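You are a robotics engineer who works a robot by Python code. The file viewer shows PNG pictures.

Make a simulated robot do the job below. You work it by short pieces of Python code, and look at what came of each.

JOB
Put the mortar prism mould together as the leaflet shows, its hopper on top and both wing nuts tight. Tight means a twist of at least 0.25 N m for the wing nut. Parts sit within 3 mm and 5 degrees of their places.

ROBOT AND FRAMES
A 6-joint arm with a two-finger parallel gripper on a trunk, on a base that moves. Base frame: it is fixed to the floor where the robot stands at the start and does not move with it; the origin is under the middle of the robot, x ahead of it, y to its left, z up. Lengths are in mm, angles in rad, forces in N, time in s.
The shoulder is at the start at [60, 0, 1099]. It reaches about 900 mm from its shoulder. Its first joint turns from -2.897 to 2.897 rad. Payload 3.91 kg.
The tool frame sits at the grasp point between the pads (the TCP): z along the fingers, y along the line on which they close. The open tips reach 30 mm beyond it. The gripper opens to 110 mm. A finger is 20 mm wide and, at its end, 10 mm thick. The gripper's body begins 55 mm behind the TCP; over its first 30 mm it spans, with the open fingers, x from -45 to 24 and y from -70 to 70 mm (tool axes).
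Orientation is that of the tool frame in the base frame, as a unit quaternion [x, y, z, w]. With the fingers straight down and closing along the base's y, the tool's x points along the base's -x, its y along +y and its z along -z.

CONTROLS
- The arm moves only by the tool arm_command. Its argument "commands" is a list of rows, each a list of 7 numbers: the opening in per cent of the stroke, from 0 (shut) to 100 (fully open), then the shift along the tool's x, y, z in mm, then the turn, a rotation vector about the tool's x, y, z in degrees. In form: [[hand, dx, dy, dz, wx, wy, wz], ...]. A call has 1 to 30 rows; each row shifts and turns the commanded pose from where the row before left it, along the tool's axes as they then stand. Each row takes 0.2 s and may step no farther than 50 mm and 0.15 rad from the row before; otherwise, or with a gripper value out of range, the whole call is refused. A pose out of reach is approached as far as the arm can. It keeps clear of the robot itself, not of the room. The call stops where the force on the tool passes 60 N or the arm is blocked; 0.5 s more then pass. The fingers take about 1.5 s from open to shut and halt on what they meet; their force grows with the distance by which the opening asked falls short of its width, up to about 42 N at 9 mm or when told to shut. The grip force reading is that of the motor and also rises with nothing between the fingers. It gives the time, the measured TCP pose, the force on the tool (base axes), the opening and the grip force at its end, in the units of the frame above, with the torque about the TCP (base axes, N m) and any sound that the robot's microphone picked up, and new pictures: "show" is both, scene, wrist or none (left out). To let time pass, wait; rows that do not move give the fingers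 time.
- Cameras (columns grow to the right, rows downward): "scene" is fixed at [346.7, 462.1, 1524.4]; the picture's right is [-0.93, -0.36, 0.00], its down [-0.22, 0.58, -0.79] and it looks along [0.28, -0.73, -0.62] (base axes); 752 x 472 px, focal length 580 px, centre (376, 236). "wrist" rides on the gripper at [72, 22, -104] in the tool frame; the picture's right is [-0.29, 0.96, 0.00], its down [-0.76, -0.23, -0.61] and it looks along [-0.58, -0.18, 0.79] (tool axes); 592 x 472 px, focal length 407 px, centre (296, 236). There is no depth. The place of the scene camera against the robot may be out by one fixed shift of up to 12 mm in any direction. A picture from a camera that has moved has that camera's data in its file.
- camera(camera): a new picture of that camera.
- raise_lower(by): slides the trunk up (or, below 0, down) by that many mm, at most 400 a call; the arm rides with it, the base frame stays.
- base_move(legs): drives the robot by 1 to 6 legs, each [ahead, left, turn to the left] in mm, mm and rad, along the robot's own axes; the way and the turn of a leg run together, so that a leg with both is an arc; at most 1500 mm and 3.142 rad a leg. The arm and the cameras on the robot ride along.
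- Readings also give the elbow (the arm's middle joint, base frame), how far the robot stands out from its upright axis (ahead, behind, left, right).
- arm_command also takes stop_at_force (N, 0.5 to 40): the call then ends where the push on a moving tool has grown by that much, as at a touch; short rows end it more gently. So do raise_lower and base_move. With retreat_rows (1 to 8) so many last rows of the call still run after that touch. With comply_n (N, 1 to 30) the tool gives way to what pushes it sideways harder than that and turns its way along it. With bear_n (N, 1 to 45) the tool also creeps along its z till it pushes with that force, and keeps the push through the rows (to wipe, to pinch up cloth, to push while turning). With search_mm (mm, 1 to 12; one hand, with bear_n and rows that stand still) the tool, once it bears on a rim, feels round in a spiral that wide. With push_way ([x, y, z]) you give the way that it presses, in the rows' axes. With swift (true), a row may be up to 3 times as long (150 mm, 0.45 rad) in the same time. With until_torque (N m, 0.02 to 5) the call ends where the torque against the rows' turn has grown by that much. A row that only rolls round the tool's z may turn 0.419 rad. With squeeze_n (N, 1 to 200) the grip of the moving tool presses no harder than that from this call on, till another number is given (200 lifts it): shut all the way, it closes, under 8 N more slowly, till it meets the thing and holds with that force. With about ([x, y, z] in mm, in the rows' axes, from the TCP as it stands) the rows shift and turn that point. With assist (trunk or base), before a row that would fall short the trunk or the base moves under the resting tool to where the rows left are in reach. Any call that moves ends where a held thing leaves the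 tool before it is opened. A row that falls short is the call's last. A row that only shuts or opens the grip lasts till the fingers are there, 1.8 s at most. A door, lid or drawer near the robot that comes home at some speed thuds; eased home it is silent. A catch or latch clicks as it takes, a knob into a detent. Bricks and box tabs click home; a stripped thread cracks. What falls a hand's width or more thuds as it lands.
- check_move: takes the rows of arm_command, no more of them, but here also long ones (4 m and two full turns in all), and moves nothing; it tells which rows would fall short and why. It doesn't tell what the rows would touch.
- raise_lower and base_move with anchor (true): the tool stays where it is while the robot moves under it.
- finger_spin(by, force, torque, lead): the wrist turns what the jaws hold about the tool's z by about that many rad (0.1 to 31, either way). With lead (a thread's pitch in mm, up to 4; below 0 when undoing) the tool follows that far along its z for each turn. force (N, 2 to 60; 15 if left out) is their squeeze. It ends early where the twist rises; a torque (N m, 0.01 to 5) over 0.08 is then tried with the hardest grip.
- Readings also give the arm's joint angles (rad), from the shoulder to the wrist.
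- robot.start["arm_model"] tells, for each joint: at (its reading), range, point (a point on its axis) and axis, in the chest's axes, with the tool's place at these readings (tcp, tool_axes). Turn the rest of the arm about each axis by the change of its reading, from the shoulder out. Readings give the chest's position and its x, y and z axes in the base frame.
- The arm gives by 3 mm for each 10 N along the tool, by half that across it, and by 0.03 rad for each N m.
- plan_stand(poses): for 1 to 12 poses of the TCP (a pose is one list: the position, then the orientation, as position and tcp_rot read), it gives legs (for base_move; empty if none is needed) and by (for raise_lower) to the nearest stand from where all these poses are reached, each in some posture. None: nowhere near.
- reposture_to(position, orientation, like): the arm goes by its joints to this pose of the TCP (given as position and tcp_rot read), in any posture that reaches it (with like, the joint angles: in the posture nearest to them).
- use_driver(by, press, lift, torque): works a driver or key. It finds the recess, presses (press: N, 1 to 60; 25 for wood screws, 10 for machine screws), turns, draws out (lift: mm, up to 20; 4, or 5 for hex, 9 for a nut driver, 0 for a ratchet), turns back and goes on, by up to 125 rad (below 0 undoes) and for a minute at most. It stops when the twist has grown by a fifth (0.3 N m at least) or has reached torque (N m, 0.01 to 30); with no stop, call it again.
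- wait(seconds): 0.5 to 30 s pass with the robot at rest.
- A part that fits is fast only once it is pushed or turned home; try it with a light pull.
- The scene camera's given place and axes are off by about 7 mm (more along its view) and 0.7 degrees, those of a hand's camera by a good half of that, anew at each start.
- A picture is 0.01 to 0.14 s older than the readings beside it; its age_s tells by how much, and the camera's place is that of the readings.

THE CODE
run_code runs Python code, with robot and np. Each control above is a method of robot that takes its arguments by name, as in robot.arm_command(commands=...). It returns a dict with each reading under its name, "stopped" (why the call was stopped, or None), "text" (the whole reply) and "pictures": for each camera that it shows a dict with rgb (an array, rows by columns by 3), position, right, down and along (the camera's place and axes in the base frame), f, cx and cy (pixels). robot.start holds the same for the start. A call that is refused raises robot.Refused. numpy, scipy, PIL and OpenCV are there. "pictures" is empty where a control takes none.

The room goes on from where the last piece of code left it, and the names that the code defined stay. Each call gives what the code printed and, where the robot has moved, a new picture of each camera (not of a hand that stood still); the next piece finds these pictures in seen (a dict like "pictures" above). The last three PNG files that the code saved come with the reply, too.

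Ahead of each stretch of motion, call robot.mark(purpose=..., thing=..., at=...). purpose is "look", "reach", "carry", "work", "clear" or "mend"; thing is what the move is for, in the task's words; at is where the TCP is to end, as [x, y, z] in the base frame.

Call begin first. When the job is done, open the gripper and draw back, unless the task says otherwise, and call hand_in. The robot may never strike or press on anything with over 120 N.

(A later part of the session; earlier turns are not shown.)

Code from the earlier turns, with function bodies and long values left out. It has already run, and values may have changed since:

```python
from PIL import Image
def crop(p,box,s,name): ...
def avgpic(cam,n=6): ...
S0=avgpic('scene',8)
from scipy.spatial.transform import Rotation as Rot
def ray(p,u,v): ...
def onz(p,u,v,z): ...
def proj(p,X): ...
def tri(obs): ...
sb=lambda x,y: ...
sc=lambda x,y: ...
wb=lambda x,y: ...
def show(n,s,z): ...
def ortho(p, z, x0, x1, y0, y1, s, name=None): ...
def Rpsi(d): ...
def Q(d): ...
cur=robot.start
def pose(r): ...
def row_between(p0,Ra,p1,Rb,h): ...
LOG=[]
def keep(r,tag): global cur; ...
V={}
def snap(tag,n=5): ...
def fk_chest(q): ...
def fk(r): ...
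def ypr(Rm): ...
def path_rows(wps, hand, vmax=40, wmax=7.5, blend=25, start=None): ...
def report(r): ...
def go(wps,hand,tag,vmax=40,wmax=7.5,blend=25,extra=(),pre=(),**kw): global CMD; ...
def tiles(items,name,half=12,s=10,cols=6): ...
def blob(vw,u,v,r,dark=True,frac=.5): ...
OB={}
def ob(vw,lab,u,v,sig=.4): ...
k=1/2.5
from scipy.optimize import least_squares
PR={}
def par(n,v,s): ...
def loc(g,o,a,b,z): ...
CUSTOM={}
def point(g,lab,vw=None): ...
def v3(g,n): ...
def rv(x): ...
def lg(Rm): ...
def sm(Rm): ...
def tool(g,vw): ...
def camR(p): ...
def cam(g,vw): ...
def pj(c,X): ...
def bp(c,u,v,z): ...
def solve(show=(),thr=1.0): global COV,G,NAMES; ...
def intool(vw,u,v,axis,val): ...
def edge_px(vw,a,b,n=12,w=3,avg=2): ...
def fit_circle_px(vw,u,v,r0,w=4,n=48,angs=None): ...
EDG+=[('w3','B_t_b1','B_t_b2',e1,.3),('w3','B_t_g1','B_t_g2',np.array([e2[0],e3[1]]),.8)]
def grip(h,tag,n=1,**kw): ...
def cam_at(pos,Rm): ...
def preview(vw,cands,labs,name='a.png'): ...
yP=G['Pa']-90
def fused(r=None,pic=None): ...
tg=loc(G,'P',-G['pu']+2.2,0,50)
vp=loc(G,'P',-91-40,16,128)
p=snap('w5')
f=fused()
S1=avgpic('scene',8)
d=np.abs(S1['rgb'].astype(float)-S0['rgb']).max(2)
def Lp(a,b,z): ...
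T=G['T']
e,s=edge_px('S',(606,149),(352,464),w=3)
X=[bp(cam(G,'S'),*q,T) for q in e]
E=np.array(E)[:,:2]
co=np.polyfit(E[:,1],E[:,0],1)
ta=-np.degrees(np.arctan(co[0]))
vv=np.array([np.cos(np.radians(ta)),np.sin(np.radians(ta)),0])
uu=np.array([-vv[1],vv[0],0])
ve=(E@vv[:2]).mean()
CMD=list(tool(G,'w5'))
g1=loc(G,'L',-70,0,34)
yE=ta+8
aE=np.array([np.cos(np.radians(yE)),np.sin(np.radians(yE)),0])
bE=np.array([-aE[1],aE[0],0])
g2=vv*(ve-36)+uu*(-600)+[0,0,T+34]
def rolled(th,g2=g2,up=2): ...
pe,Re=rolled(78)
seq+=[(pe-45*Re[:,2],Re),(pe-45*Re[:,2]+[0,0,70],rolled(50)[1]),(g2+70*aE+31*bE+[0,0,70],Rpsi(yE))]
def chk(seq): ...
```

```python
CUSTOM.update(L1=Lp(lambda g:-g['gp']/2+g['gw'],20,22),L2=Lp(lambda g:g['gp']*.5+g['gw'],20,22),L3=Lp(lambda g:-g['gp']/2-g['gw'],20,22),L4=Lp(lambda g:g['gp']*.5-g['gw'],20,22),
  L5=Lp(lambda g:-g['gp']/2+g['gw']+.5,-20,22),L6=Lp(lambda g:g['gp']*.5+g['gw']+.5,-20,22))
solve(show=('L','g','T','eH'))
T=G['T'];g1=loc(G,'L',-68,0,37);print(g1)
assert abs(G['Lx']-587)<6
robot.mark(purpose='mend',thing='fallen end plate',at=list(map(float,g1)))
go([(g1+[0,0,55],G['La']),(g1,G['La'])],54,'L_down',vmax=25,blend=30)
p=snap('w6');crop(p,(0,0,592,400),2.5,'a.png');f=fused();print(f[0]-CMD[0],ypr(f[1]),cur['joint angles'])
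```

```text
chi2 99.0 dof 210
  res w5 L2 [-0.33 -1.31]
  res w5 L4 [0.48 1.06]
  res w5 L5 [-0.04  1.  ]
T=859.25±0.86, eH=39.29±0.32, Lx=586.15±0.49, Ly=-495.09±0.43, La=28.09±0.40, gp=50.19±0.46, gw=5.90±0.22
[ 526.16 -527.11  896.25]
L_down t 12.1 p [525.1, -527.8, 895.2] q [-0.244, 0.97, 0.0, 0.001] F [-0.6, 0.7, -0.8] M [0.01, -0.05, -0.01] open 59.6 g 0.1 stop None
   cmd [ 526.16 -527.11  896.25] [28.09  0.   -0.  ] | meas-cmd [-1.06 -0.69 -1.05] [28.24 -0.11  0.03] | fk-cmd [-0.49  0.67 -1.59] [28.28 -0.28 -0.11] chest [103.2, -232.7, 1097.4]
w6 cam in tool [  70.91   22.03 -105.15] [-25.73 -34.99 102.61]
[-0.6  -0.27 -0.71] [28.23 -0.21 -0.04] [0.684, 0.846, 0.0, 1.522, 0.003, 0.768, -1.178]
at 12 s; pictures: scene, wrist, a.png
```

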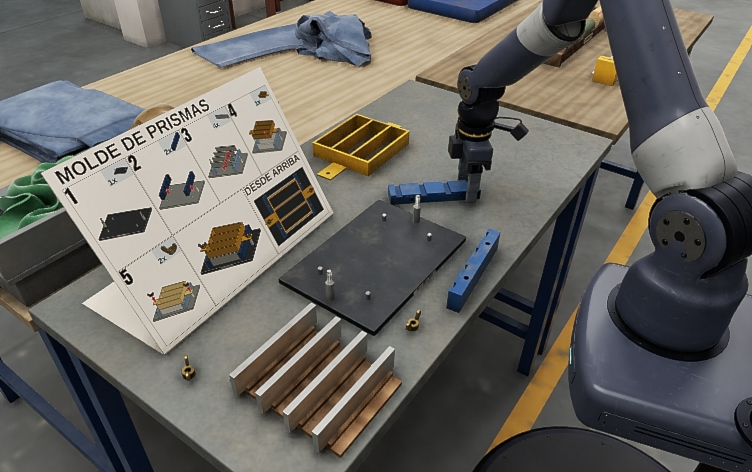

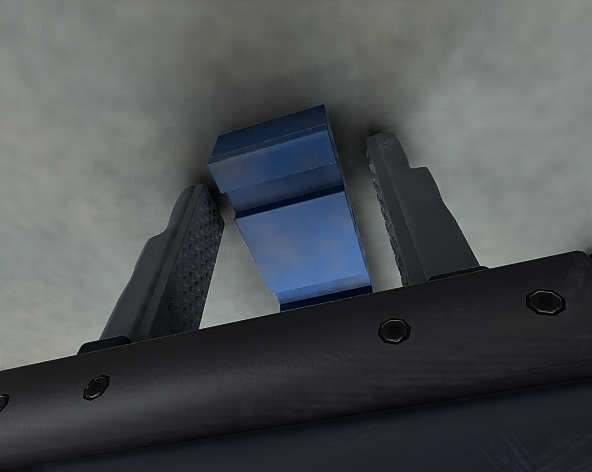

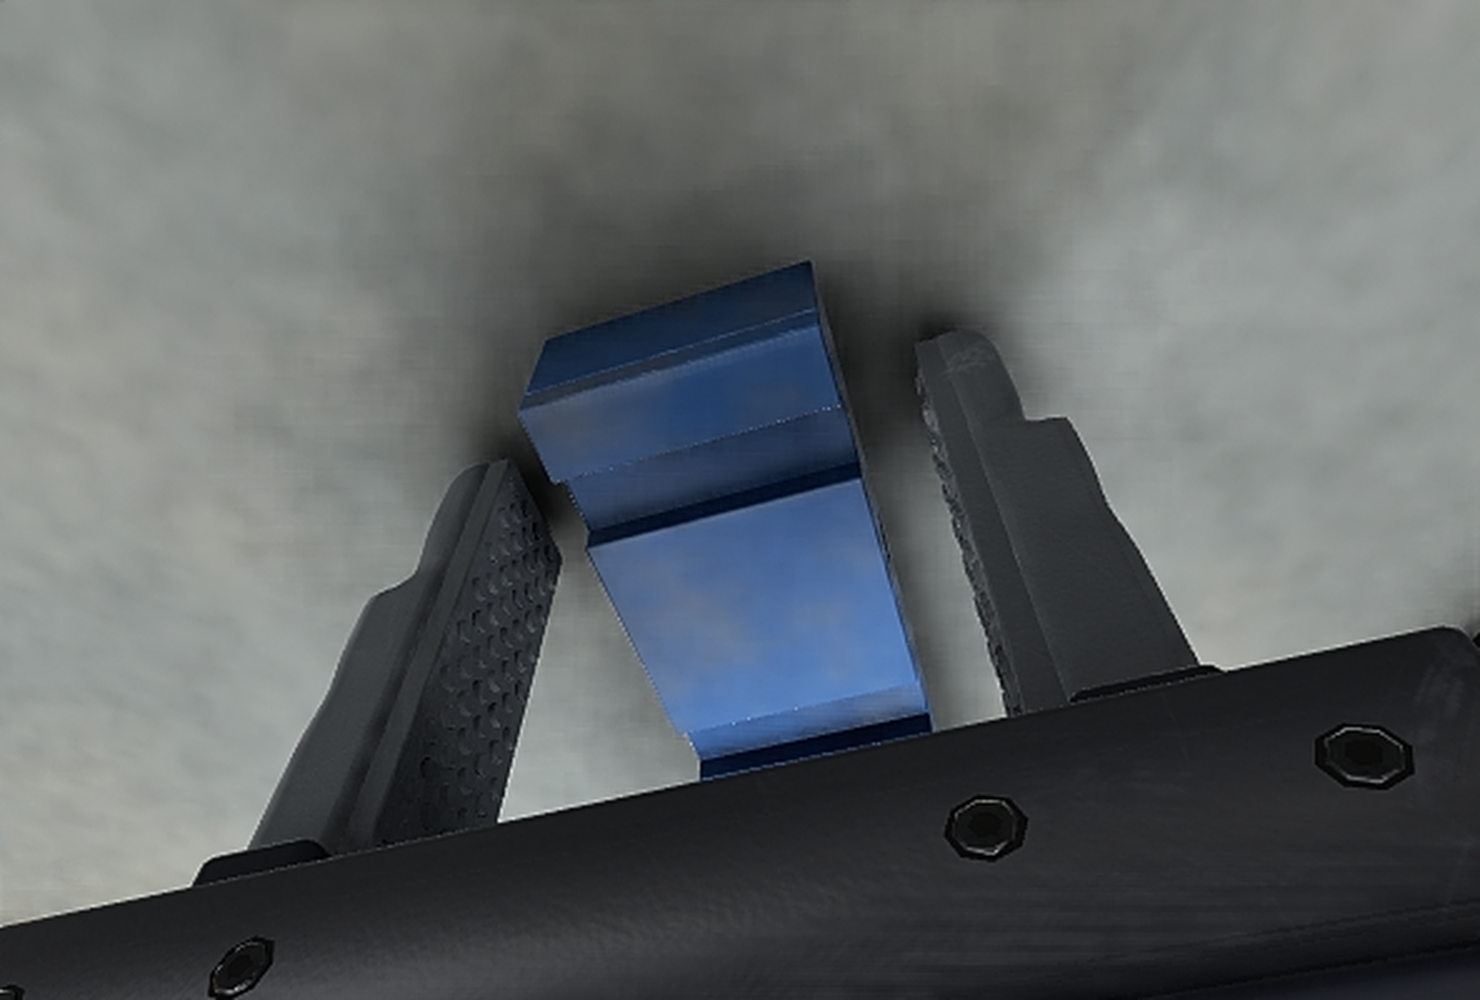

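```python
CUSTOM.update(Le1=Lp(-92,20,0),Le2=Lp(-92,-20,0),Le3=Lp(-92,-20,22))
for l,u,v in(('Le1',811,260),('Le2',547,339),('Le3',518,412)): ob('w6',l,u*k,v*k,.6)
ob('w6','f_L_p',510*k,457*k);ob('w6','f_L_m',562*k,559*k);ob('w6','f_R_p',915*k,344*k)
solve(show=('L','T','he','hr'));T=G['T']
pt,Rt=tool(G,'w6');print(Rt.T@(loc(G,'L',0,0,0)-pt))
r=robot.arm_command(commands=[[44,0,0,1.5,0,0,0],[0,0,0,0,0,0,0],[0,0,0,0,0,0,0],[0,0,0,-2.5,0,0,0],[0,0,0,-3,0,0,0]]+[[0,0,0,0,0,0,0]]*3);CMD[0]=CMD[0]+[0,0,4];keep(r,'L_grip');report(r);print(r['text'])
p=snap('w7');crop(p,(0,0,592,400),2.5,'a.png')
```

```text
chi2 113.1 dof 234
  res w5 L2 [-0.24 -1.39]
  res w5 L4 [0.57 1.1 ]
  res w5 L5 [0.05 1.15]
he0=0.63±0.42, hr0=0.21±0.09, he1=3.57±0.34, hr1=-0.36±0.08, he2=1.49±0.67, hr2=-0.04±0.08, T=859.00±0.77, Lx=586.36±0.41, Ly=-495.01±0.36, La=28.25±0.24
[-68.97  -0.09  36.79]
L_grip t 13.9 p [527.5, -526.0, 897.4] q [-0.245, 0.97, -0.003, -0.005] F [-0.2, 0.4, -9.4] M [-0.23, 0.37, 0.07] open 40.0 g 42.4 stop None
   cmd [ 526.16 -527.11  900.25] [28.09  0.   -0.  ] | meas-cmd [ 1.34  1.11 -2.85] [28.35  0.47 -0.47] | fk-cmd [-0.47  0.62 -4.23] [28.29  0.52 -0.35] chest [103.6, -232.9, 1097.4]
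time: 13.9
position: [527.5, -526.0, 897.4]
tcp_rot: [-0.245, 0.97, -0.003, -0.005]
ft_force: [-0.2, 0.4, -9.4]
mean force: [-0.89, -0.1, -8.76]
wrist_torque: [-0.23, 0.37, 0.07]
opening: 40.0
grasp_force: 42.4
joint angles: [0.679, 0.845, 0.0, 1.517, -0.014, 0.782, -1.161]
elbow: [358.2, -392.1, 1362.7]
joints allow a turn about the tool's z of: [4.189, -1.745]
trunk travel left (down, up): [-539.0, 51.0]
robot x, y, heading: [98.1, -235.4, -0.001]
stands out: [485.0, 296.0, 296.0, 355.0]
chest position: [103.6, -232.9, 1097.4]
chest axes: [[1.0, 0.0016, -0.001], [-0.0016, 1.0, 0.0005], [0.001, -0.0005, 1.0]]
w7 cam in tool [  73.78   21.11 -103.55] [-25.97 -34.77 102.73]
at 14 s; pictures: scene, wrist, a.png
```

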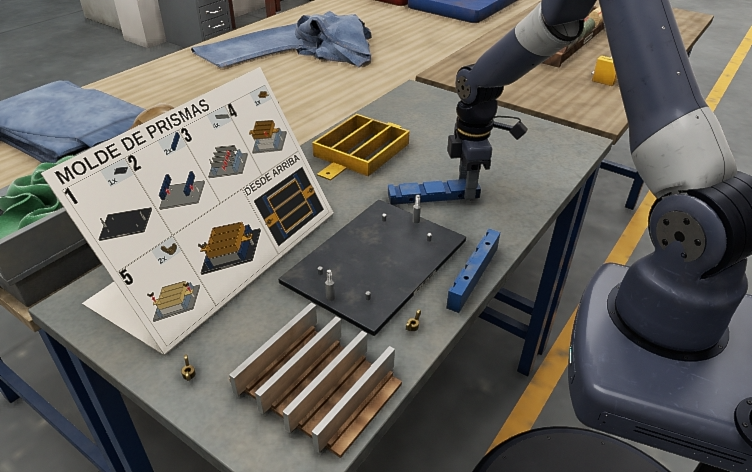

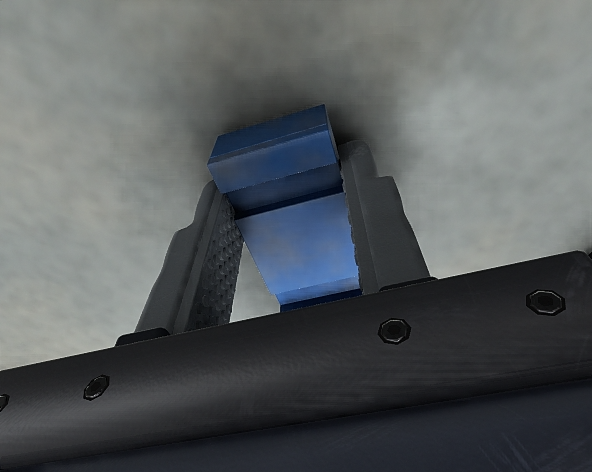

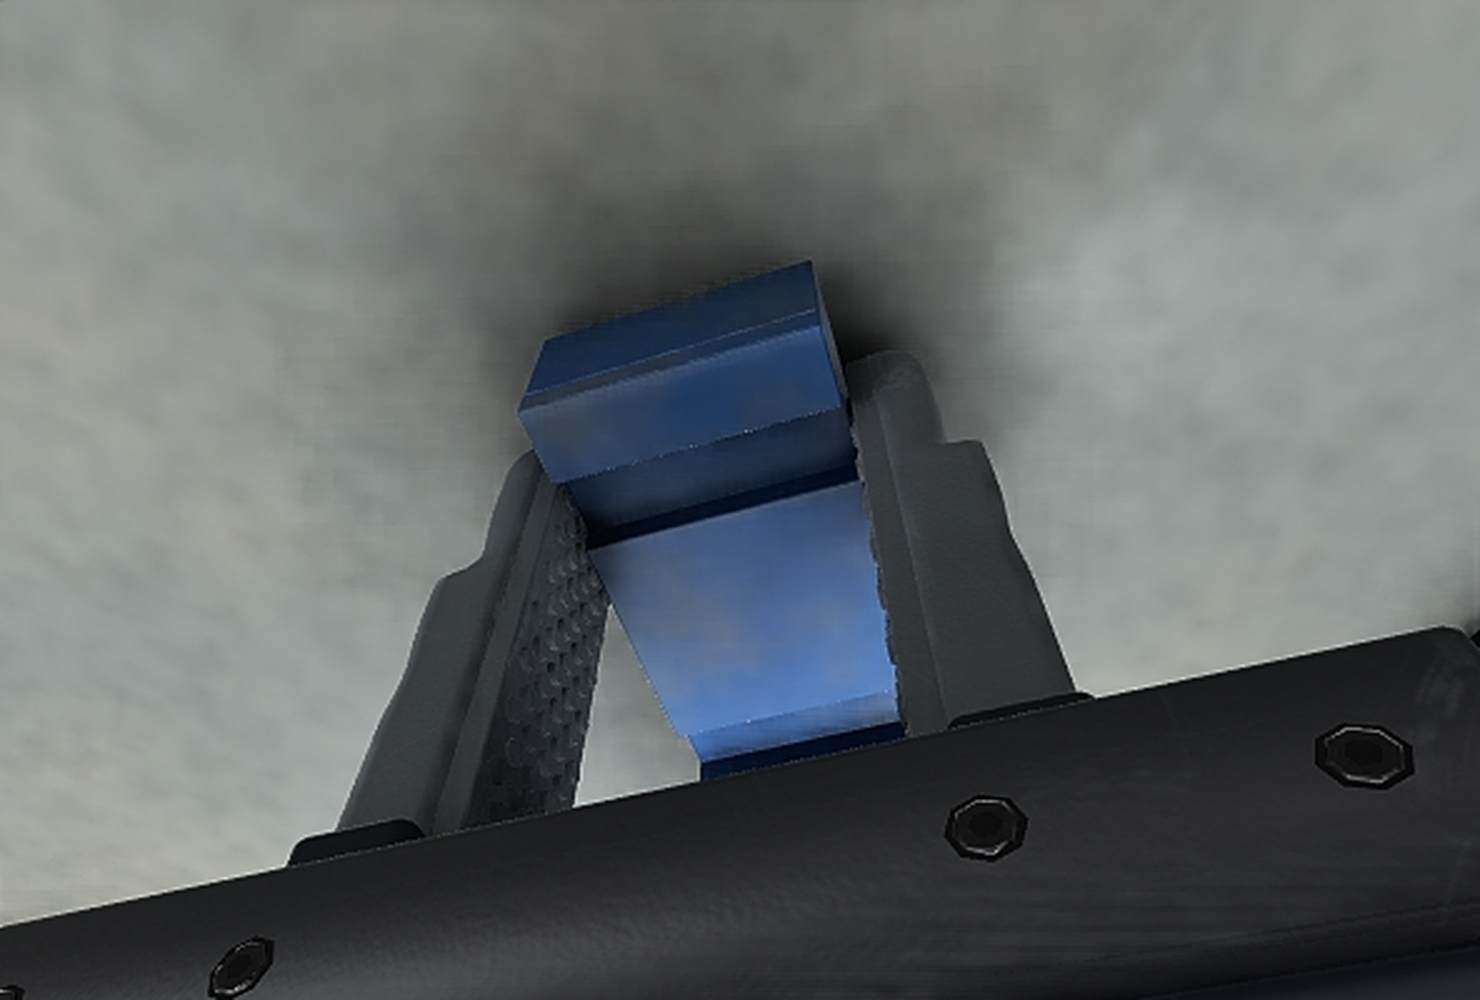

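```python
g2=vv*(ve-35)+uu*(-590)+[0,0,CMD[0][2]]
robot.mark(purpose='mend',thing='fallen end plate',at=list(map(float,g2)))
go([(g2,yE)],0,'L_drag',vmax=22,extra=[[0,0,0,0,0,0,0]]*2);print(cur['mean force'])
p=snap('w8');crop(p,(0,0,592,400),2.5,'a.png');f=fused();print(f[0]-CMD[0],ypr(f[1]),cur['joint angles'],f[0]@vv-ve)
```

```text
L_drag t 18.2 p [271.7, -681.2, 898.7] q [0.058, 0.998, 0.0, 0.0] F [-1.7, 1.2, -4.8] M [-0.11, -0.26, 0.16] open 40.0 g 41.9 stop None
   cmd [ 272.99 -680.09  900.25] [-6.51  0.   -0.  ] | meas-cmd [-1.29 -1.11 -1.55] [-6.65  0.   -0.  ] | fk-cmd [-1.6  -0.77 -1.27] [-6.55  0.    0.06] chest [101.8, -233.9, 1098.8]
[-0.26, 1.31, -5.31]
w8 cam in tool [  71.6    21.75 -104.7 ] [-25.77 -34.65 102.58]
[-1.32 -1.03 -1.34] [-6.59  0.02  0.06] [1.332, 0.831, 0.0, 1.541, 0.0, 0.77, -1.216] -36.02018744836511
at 18 s; pictures: scene, wrist, a.png
```

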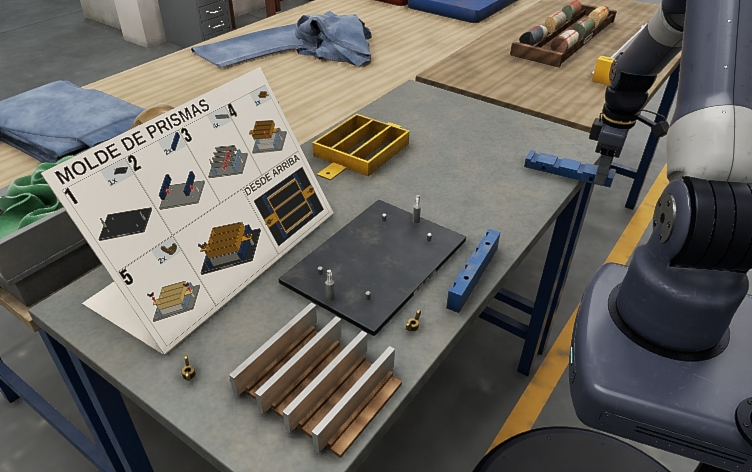

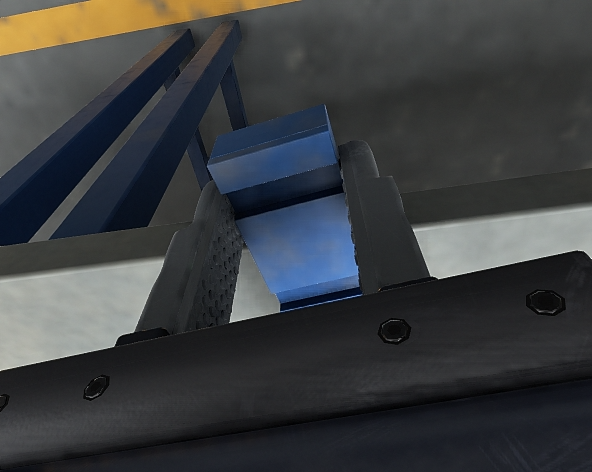

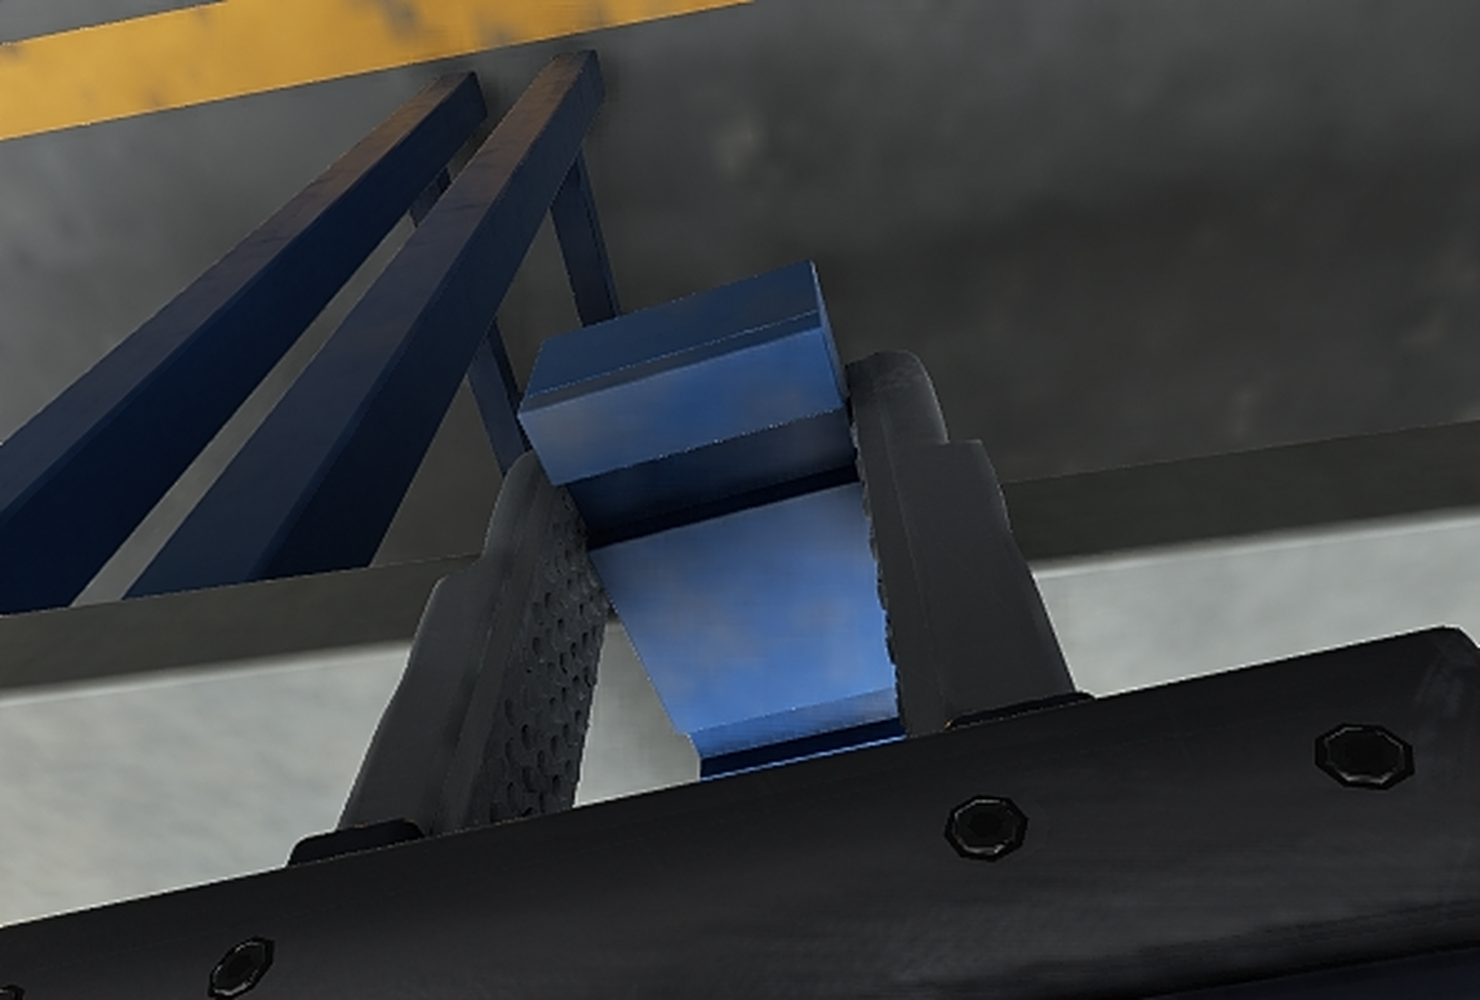

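```python
pc,Rc_=CMD[0].copy(),CMD[1].copy();O=pc+Rc_@[0,20,36.8]
def rolled(th):
    Rr=Rot.from_rotvec(-aE*np.radians(th)).as_matrix();return O+Rr@(pc-O)-[0,0,2.5*th/80],Rr@Rc_
seq=[rolled(t) for t in [2,6]+list(range(11,72,5))+[75,78,80]]
def ik(pos,Rm,q0):
    C=np.array(cur['chest axes']).T;idx=[0,1,3,4,5,6]
    def f(x):
        q=np.zeros(7);q[idx]=x;p,Rr=fk_chest(q);return np.r_[C@p+cur['chest position']-pos,3*lg(C@Rr@Rm.T)]
    s=least_squares(f,np.array(q0)[idx]);q=np.zeros(7);q[idx]=s.x;return q,s.cost
q=cur['joint angles']
for a,b in seq[::3]+[seq[-1]]:
    q,c_=ik(a,b,q);w=a-205*b[:,2];print(q,round(c_,3),w,w@vv,w@uu)
def seq_rows(seq,h):
    pp,RR=CMD;rows=[]
    for i,(a,b) in enumerate(seq):
        b=Rpsi(b) if np.isscalar(b) else b
        rows.append(row_between(pp,RR,a,b,h[i] if isinstance(h,list) else h));pp,RR=np.array(a,float),b
    return rows,[pp,RR]
def run(seq,h,tag,**kw):
    global CMD
    rows,end=seq_rows(seq,h);r=robot.arm_command(commands=rows,**kw);keep(r,tag);CMD=end;r['cmd']=[CMD[0].copy(),CMD[1].copy()];report(r)
    if r['stopped']: print(r['text'])
    return r
t=robot.check_move(commands=seq_rows(seq,0)[0])['text'];print(t)
if t.startswith('every'):
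    robot.mark(purpose='mend',thing='fallen end plate',at=list(map(float,seq[-1][0])))
    run(seq+[seq[-1]]*2,0,'L_roll');print(cur.get('mean force'),cur['joint angles'])
    p=snap('w9');f=fused();print(f[0]-CMD[0],lg(f[1]@CMD[1].T),f[0]+f[1]@[0,20,36.8])
    crop(avgpic('scene',4),(480,110,720,280),6,'a.png')
```

```text
[ 1.32  0.81  0.    1.57 -0.02  0.72 -1.19] 0.0 [ 273.95 -671.7  1105.74] 433.50639753456 -581.6313616381009
[ 1.27  0.74  0.    1.77 -0.29  0.4  -0.9 ] 0.0 [ 280.63 -613.1  1100.9 ] 425.2989426753544 -523.2322858350742
[ 1.2   0.72  0.    1.95 -1.63  0.24  0.48] 0.0 [ 287.43 -553.52 1080.05] 416.9528735194158 -463.84691806198424
[ 1.12  0.79  0.    2.08 -2.37  0.59  1.31] 0.0 [ 293.4  -501.21 1044.37] 409.62536301766266 -411.7089716973574
[ 1.03  0.96  0.    2.14 -2.47  1.03  1.54] 0.0 [ 298.14 -459.74  996.27] 403.81576890150575 -370.37156162391284
[ 0.96  1.16  0.    2.13 -2.44  1.42  1.67] 0.0 [ 301.15 -433.31  943.01] 400.11409410128033 -344.032776828277
[ 0.95  1.24  0.    2.1  -2.41  1.54  1.7 ] 0.0 [ 301.86 -427.08  922.64] 399.2416085747031 -337.82471972925055
every row is in reach
L_roll t 22.4 p [280.3, -627.1, 886.3] q [0.041, 0.766, -0.641, -0.034] F [1.1, 2.4, -5.3] M [0.09, -0.36, 0.21] open 40.0 g 41.9 stop None
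   cmd [ 278.97 -627.67  887.04] [ -1.14   6.41 -79.94] | meas-cmd [ 1.33  0.57 -0.74] [ -1.11   6.   -79.79] | fk-cmd [ 1.77 -0.19  0.07] [ -1.2    6.   -79.88] chest [103.9, -233.5, 1098.9]
[0.93, 0.44, -5.08] [0.953, 1.237, 0.0, 2.103, -2.429, 1.545, 1.705]
w9 cam in tool [  71.22   22.   -103.16] [-25.68 -34.73 102.64]
[ 1.54 -0.04 -0.66] [ 0.13 -0.07  0.37] [ 277.04 -660.22  860.22]
at 22 s; pictures: scene, wrist, a.png
```

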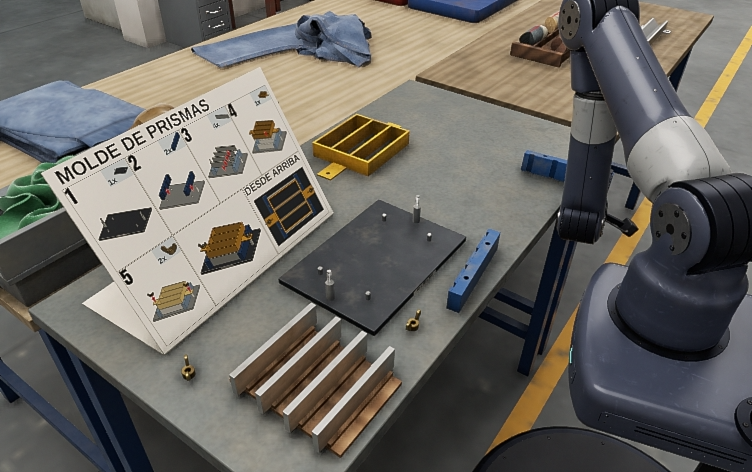

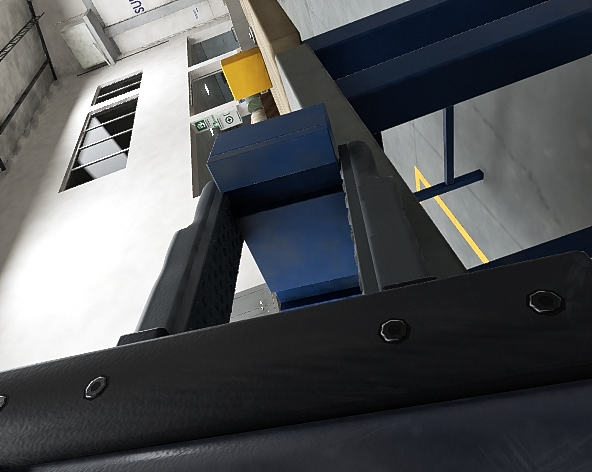

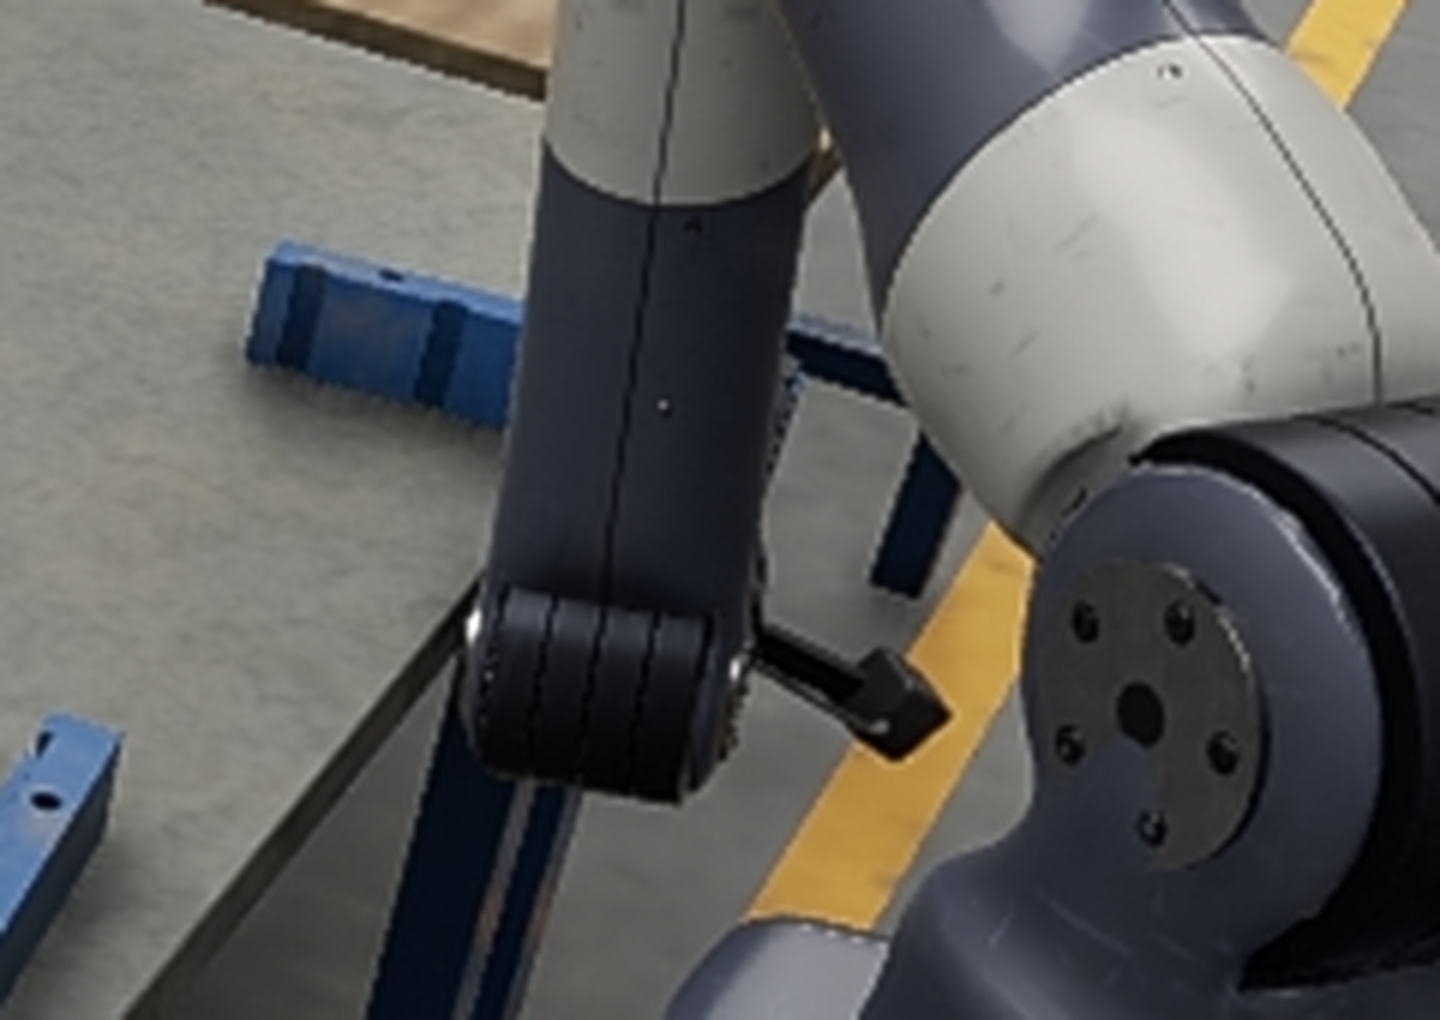

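```python
pe,Re=CMD[0].copy(),CMD[1].copy()
cB=np.array([277.0,-660.2,T])+69*aE+11*bE
p1=pe-36*Re[:,2]
wps=[(p1,Re),(p1+[0,0,62]+10*aE,rolled(45)[1]),(cB+[0,0,112]+25*bE-15*aE,rolled(15)[1]),(cB+[0,0,100],Rpsi(yE+.3))]
rows,end=path_rows(wps,56,vmax=25,wmax=5.5,blend=12)
q=cur['joint angles'];pp,RR=pe.copy(),Re.copy()
for r_ in rows:
    pp=pp+RR@r_[1:4];RR=RR@rv(r_[4:]);q,c_=ik(pp,RR,q)
    tp=[pp+RR@[0,y,30]-cB for y in(-31,31)]
    print(q,[(round(x@bE),round(x[2])) for x in tp],round((pp+RR@[-25,70,-55])[2]-T),round((pp+RR@[-25,70,-55])@vv-ve))
print(len(rows))
robot.mark(purpose='mend',thing='fallen end plate',at=list(map(float,cB+[0,0,38])))
r=robot.arm_command(commands=[[h,0,0,0,0,0,0] for h in(37,41,45,50)]);keep(r,'L_open')
```

```text
[ 0.93  1.24  0.    2.12 -2.4   1.56  1.72] [(-4, 55), (7, -6)] -30 -28
[ 0.87  1.24  0.    2.17 -2.34  1.57  1.76] [(15, 59), (26, -2)] -25 -31
[ 0.85  1.13  0.    2.22 -2.34  1.45  1.73] [(20, 66), (36, 6)] -9 -31
[ 0.87  1.02  0.    2.25 -2.35  1.3   1.67] [(18, 72), (40, 14)] 7 -30
[ 0.89  0.91  0.    2.26 -2.35  1.14  1.6 ] [(16, 77), (44, 22)] 24 -29
[ 0.91  0.8   0.    2.27 -2.33  0.97  1.51] [(15, 83), (47, 30)] 41 -28
[ 0.94  0.7   0.    2.26 -2.27  0.8   1.39] [(14, 88), (51, 38)] 58 -27
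[ 0.96  0.61  0.    2.23 -2.17  0.64  1.23] [(14, 93), (55, 47)] 74 -25
[ 0.99  0.55  0.    2.19 -1.98  0.5   1.01] [(11, 96), (56, 53)] 89 -21
[ 1.01  0.52  0.    2.12 -1.68  0.39  0.68] [(6, 95), (55, 57)] 101 -13
[ 1.03  0.51  0.    2.05 -1.26  0.35  0.24] [(1, 94), (54, 61)] 112 -4
[ 1.06  0.51  0.    1.98 -0.83  0.38 -0.2 ] [(-3, 93), (52, 65)] 122 5
[ 1.07  0.52  0.    1.9  -0.51  0.45 -0.53] [(-7, 92), (50, 69)] 133 14
[ 1.09  0.55  0.    1.81 -0.31  0.56 -0.73] [(-12, 90), (47, 72)] 143 22
[ 1.12  0.59  0.    1.73 -0.17  0.66 -0.87] [(-17, 86), (43, 73)] 149 30
[ 1.14  0.64  0.    1.63 -0.08  0.77 -0.97] [(-24, 79), (38, 72)] 152 37
[ 1.16  0.69  0.    1.56 -0.02  0.86 -1.03] [(-29, 73), (33, 71)] 154 42
[ 1.17  0.71  0.    1.52  0.    0.91 -1.06] [(-31, 70), (31, 70)] 155 45
18
L_open t 24.0 p [279.2, -628.8, 885.7] q [0.042, 0.767, -0.64, -0.036] F [0.0, -0.1, 0.4] M [0.04, 0.02, 0.0] open 55.3 g 0.2 stop None
at 24 s; pictures: scene, wrist
```

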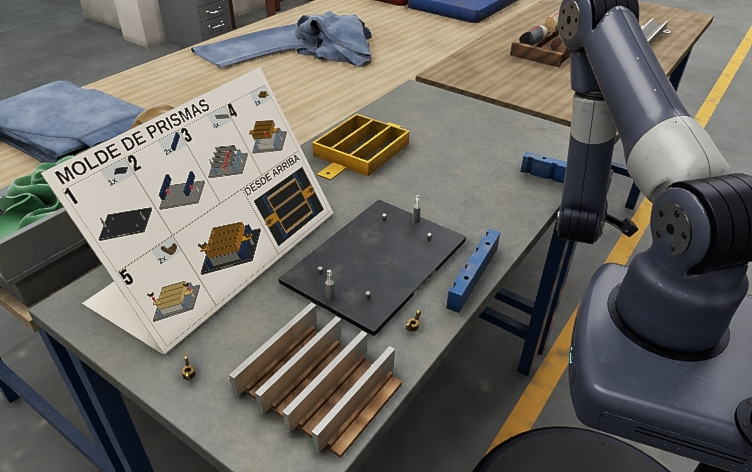

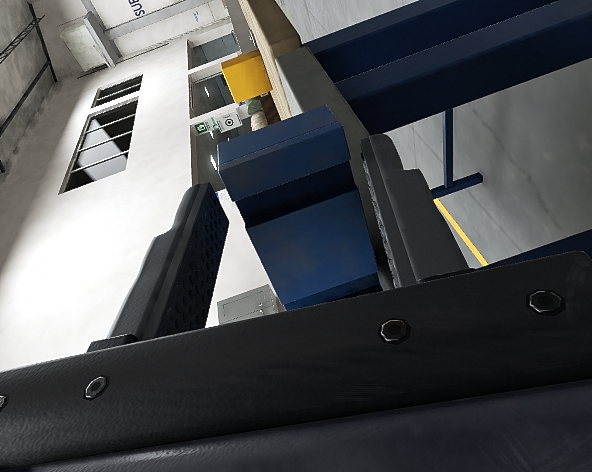

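```python
p1=pe-44*Re[:,2]
wps=[(p1,Re),(p1+[0,0,62]+10*aE,rolled(45)[1]),(cB+[0,0,112]+25*bE-15*aE,rolled(15)[1]),(cB+[0,0,95],Rpsi(yE+.3))]
go(wps,lambda f:56 if f<.8 else 42,'L_back',vmax=22,wmax=5.5,blend=12)
p=snap('w10');crop(p,(0,0,592,400),2.5,'a.png');f=fused();print(f[0]-CMD[0],ypr(f[1]),cur['joint angles'])
```

```text
L_back t 28.0 p [347.3, -657.3, 952.6] q [0.054, 0.999, 0.0, 0.001] F [-0.5, 0.2, 0.4] M [0.02, -0.02, 0.01] open 46.2 g 0.1 stop None
   cmd [ 346.8  -657.09  954.  ] [-6.21  0.   -0.  ] | meas-cmd [ 0.5  -0.21 -1.4 ] [-6.19 -0.11 -0.01] | fk-cmd [ 1.55  0.41 -1.15] [-6.2  -0.12  0.04] chest [103.6, -233.5, 1098.8]
w10 cam in tool [  70.68   22.1  -105.14] [-25.81 -34.76 102.58]
[ 1.13 -0.02 -0.99] [-6.18 -0.12  0.03] [1.162, 0.724, 0.0, 1.522, 0.003, 0.895, -1.054]
at 28 s; pictures: scene, wrist, a.png
```

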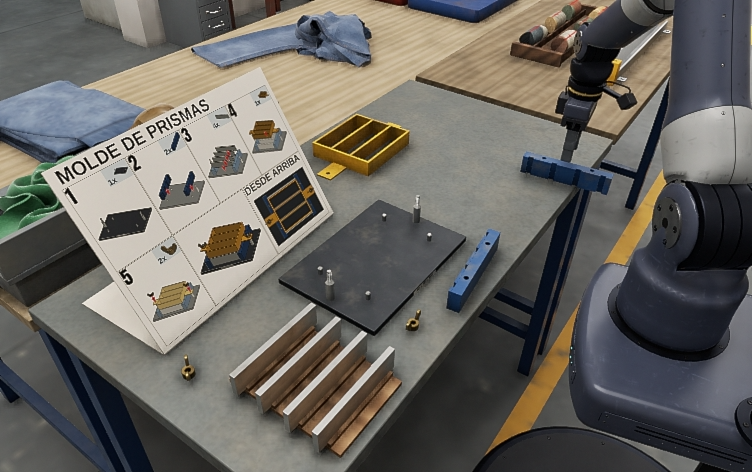

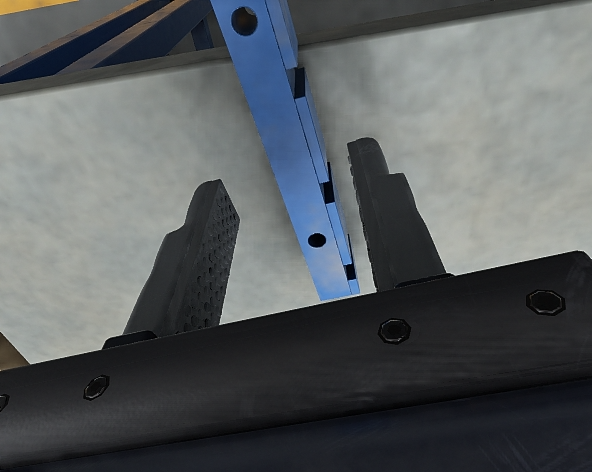

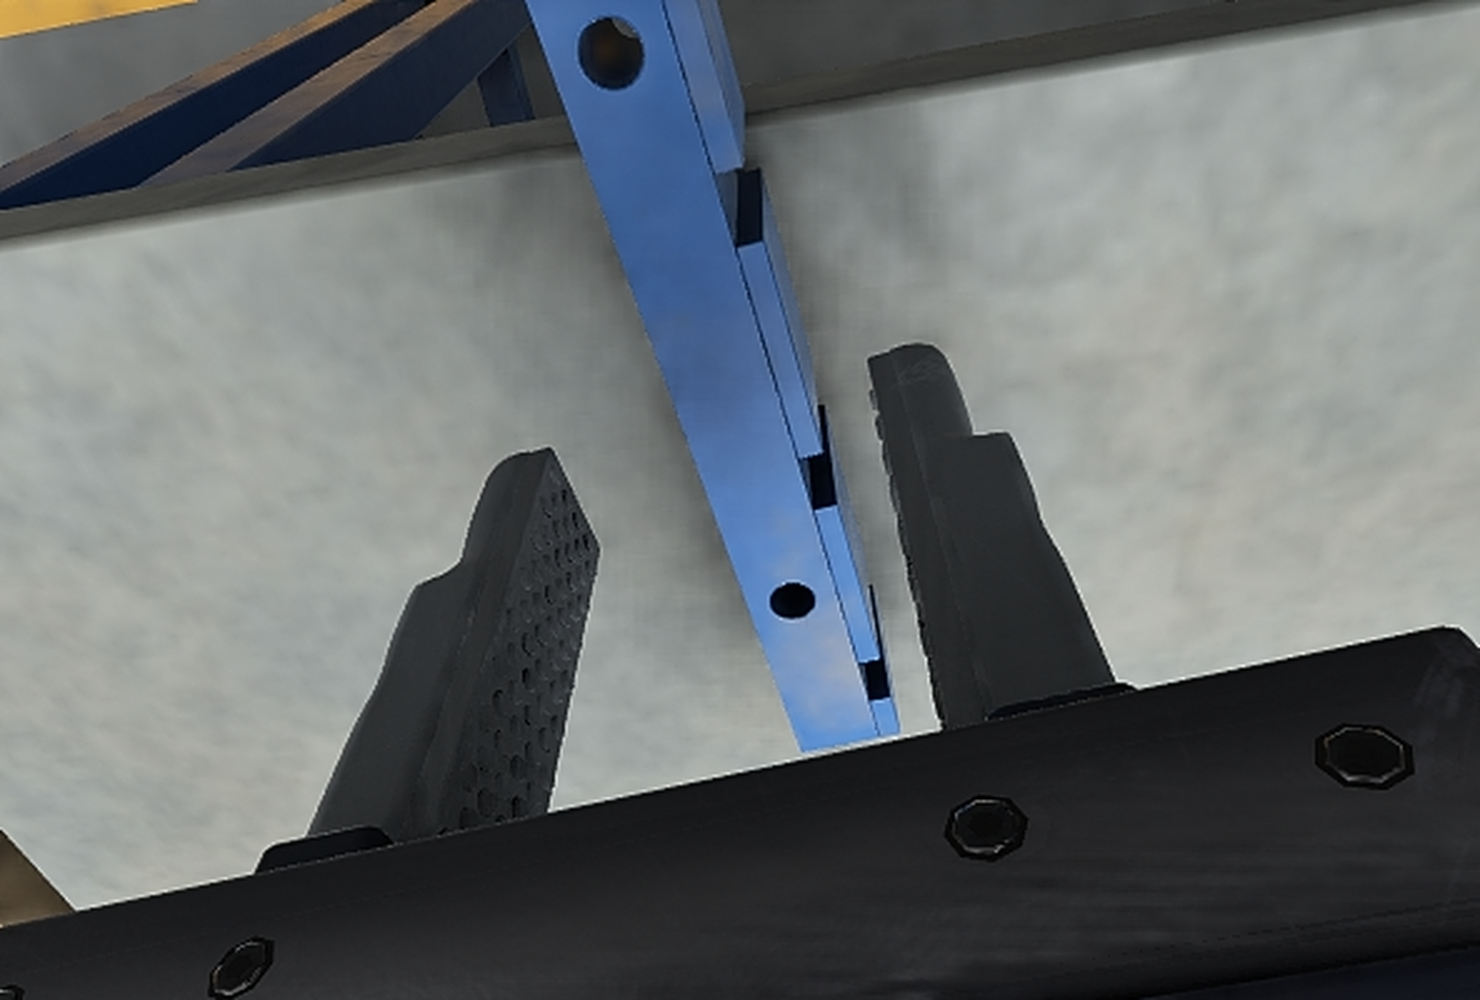

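```python
def add_end(o,x,y,a,sg,z0=lambda g:0):
    par(o+'x',x,10);par(o+'y',y,10);par(o+'a',a,5)
    for e,n in((-1,'1'),(1,'2')):
        CUSTOM[f'{o}_h{n}']=(lambda e:lambda g,vw:loc(g,o,e*g['hs'],0,z0(g)+g['eH']))(e)
        for tb in'tb':
            for f in'bg': CUSTOM[f'{o}_{tb}_{f}{n}']=(lambda e,tb,f:lambda g,vw:loc(g,o,e*g['eL'],sg*(g['eg'] if f=='g' else -g['eb']),z0(g)+(g['eH'] if tb=='t' else 0)))(e,tb,f)
add_end('C',347,-659,-6.2,1)
PR['eH'][1:]=[40,.1];PR['hs'][1:]=[50,.1]
for l,u,v,r0 in(('C_h1',611,52,14),('C_h2',793,600,8)):
    el,_=fit_circle_px('w10',u*k,v*k,r0,w=2.5);print(el);ob('w10',l,*el[0],.3)
ob('w10','C_t_b2',801*k,753*k);ob('w10','f_L_p',550*k,446*k);ob('w10','f_L_m',601*k,549*k);ob('w10','f_R_p',866*k,358*k)
e,s=edge_px('w10',(580*k,150*k),(795*k,735*k));EDG.append(('w10','C_t_b1','C_t_b2',e,.3))
solve(show=('C','T','he','hr','e'));T=G['T']
c=loc(G,'C',0,2.2,39);pt,Rt=tool(G,'w10');print(c,Rt.T@(c-pt))
robot.mark(purpose='reach',thing='first end plate',at=list(map(float,c)))
go([(c-[.5,0,-.5],G['Ca'])],34,'C_down',vmax=20)
p=snap('w11');f=fused();print(f[0]-c,ypr(f[1]))
if abs((f[0]-c)@bE)<2.5:
    grip(0,'C_grip')
    robot.mark(purpose='carry',thing='first end plate',at=list(map(float,tg)))
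    go([(CMD[0]+[3,4,13],G['Ca']),(loc(G,'P',-250,62,39+16),yP)],0,'C_carry1',vmax=20,blend=6,pre=[[0,0,0,0,0,0,0]],extra=[[0,0,0,0,0,0,0]]*2);print(cur.get('mean force'))
    p=snap('w12');f=fused();print(f[0]-CMD[0],ypr(f[1]))
    for w in('w11','w12'):
        b=blob(w,213,66,32);print(b,fit_circle_px(w,b[0],b[1],20,w=5)[0])
```

```text
((244.44186401367188, 21.347023010253906), (26.18915557861328, 29.558395385742188), 164.55001831054688)
((317.0169677734375, 240.39874267578125), (14.258217811584473, 18.118406295776367), 85.28359985351562)
chi2 123.1 dof 260
  res w1 A_b_b1 [-1.04 -0.  ]
  res w5 L2 [-0.29 -1.42]
  res w5 L4 [0.51 1.06]
  res w5 L5 [0.07 1.13]
he0=0.63±0.41, hr0=0.22±0.08, he1=3.55±0.33, hr1=-0.36±0.08, he2=1.57±0.64, hr2=-0.04±0.07, T=858.77±0.68, eL=91.69±0.20, eb=8.72±0.08, eg=13.16±0.13, eH=39.93±0.10, Cx=345.10±0.52, Cy=-657.65±0.46, Ca=-7.01±0.11
[ 345.37 -655.47  897.77] [ 2.81  1.31 55.14]
C_down t 29.4 p [347.1, -655.7, 895.9] q [0.059, 0.998, 0.001, 0.001] F [0.7, -0.4, 0.3] M [0.0, 0.0, -0.04] open 37.4 g 0.1 stop None
   cmd [ 344.87 -655.47  898.27] [-7.01  0.   -0.  ] | meas-cmd [ 2.23 -0.23 -2.37] [-6.77 -0.12  0.11] | fk-cmd [ 2.04  0.28 -0.59] [-6.81 -0.16  0.13] chest [103.6, -233.6, 1098.8]
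w11 cam in tool [  71.76   22.8  -106.19] [-25.86 -34.77 102.48]
[ 1.71  0.26 -0.75] [-6.74 -0.15  0.13]
C_grip t 30.2 p [345.6, -654.9, 898.2] q [0.06, 0.998, 0.0, 0.001] F [-0.2, -1.1, -0.2] M [-0.1, 0.0, -0.06] open 22.3 g 41.4 stop None
   cmd [ 344.87 -655.47  898.27] [-7.01  0.   -0.  ] | meas-cmd [ 0.73  0.57 -0.07] [-6.88 -0.11 -0.01] | fk-cmd [ 1.56  0.66 -0.09] [-6.84 -0.08  0.1 ] chest [103.6, -233.6, 1098.8]
C_carry1 t 34.5 p [498.5, -486.6, 912.2] q [0.125, 0.992, -0.001, -0.001] F [-0.8, 0.5, -11.4] M [0.02, -0.01, -0.02] open 22.3 g 42.0 stop None
   cmd [ 498.03 -488.6   913.77] [-14.65   0.    -0.  ] | meas-cmd [ 0.47  2.   -1.57] [-14.36   0.13  -0.1 ] | fk-cmd [ 1.01  2.09 -1.43] [-14.43   0.13  -0.04] chest [103.8, -233.0, 1097.7]
[0.2, -0.02, -11.55]
w12 cam in tool [  69.98   20.81 -104.93] [-25.82 -34.74 102.65]
[ 1.12  1.45 -1.3 ] [-14.39   0.12  -0.05]
(np.float64(214.22869743296843), np.float64(74.35208588947864), array([35.53, 40.48])) ((214.0949249267578, 74.45529174804688), (35.94777297973633, 40.98283767700195), 137.6886444091797)
(np.float64(214.43087220765847), np.float64(74.86029465815622), array([35.3 , 40.32])) ((214.24046325683594, 74.9580078125), (35.78245162963867, 40.690311431884766), 138.0436553955078)
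at 34 s; pictures: scene, wrist
```

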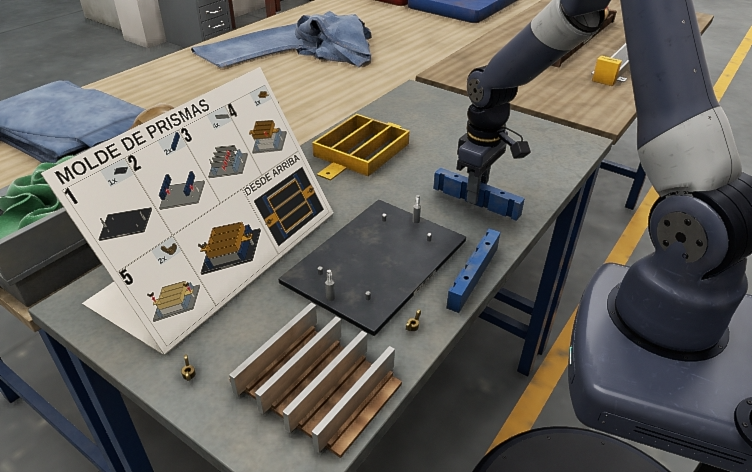

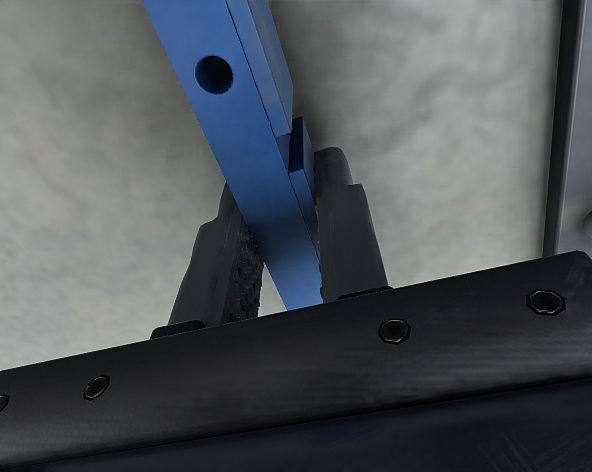

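```python
yP=G['Pa']-90
go([(loc(G,'P',-180,35,118),yP),(loc(G,'P',-130,17,120),yP)],0,'C_carry2',vmax=20,blend=25)
p=snap('w13');crop(p,(0,0,592,400),2.5,'a.png');f=fused();print(f[0]-CMD[0],ypr(f[1]))
def pred(vw,labs):
    c=cam(G,vw) if (vw[0]=='S' or vw+'.p0' in G) else cam_at(*fused(V[vw]['r'],V[vw]))
    return [(vw,l,*pj(c,point(G,l,vw))) for l in labs]
it=pred('w13',['pt1','pt2','pt3','pt4']);print(it);tiles(it,'b.png',half=15,s=12,cols=4)
```

```text
C_carry2 t 36.9 p [572.2, -380.9, 977.3] q [0.125, 0.992, -0.001, -0.001] F [-0.1, -0.6, -11.5] M [0.01, -0.02, -0.01] open 22.3 g 41.9 stop None
   cmd [ 572.06 -383.99  978.77] [-14.73   0.    -0.  ] | meas-cmd [ 0.14  3.09 -1.47] [-14.36   0.13  -0.1 ] | fk-cmd [ 0.56  2.56 -1.35] [-14.44   0.13  -0.1 ] chest [104.1, -232.6, 1097.7]
w13 cam in tool [  71.7    20.26 -105.12] [-25.7  -34.64 102.65]
[ 0.    2.37 -1.14] [-14.39   0.16  -0.06]
[('w13', 'pt1', np.float64(383.5635723968775), np.float64(212.28686566069695)), ('w13', 'pt2', np.float64(345.8280692220047), np.float64(29.529829710749482)), ('w13', 'pt3', np.float64(863.1540790893121), np.float64(-137.9336504829705)), ('w13', 'pt4', np.float64(759.3726375440004), np.float64(123.26468025591754))]
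at 37 s; pictures: scene, wrist, a.png, b.png
```

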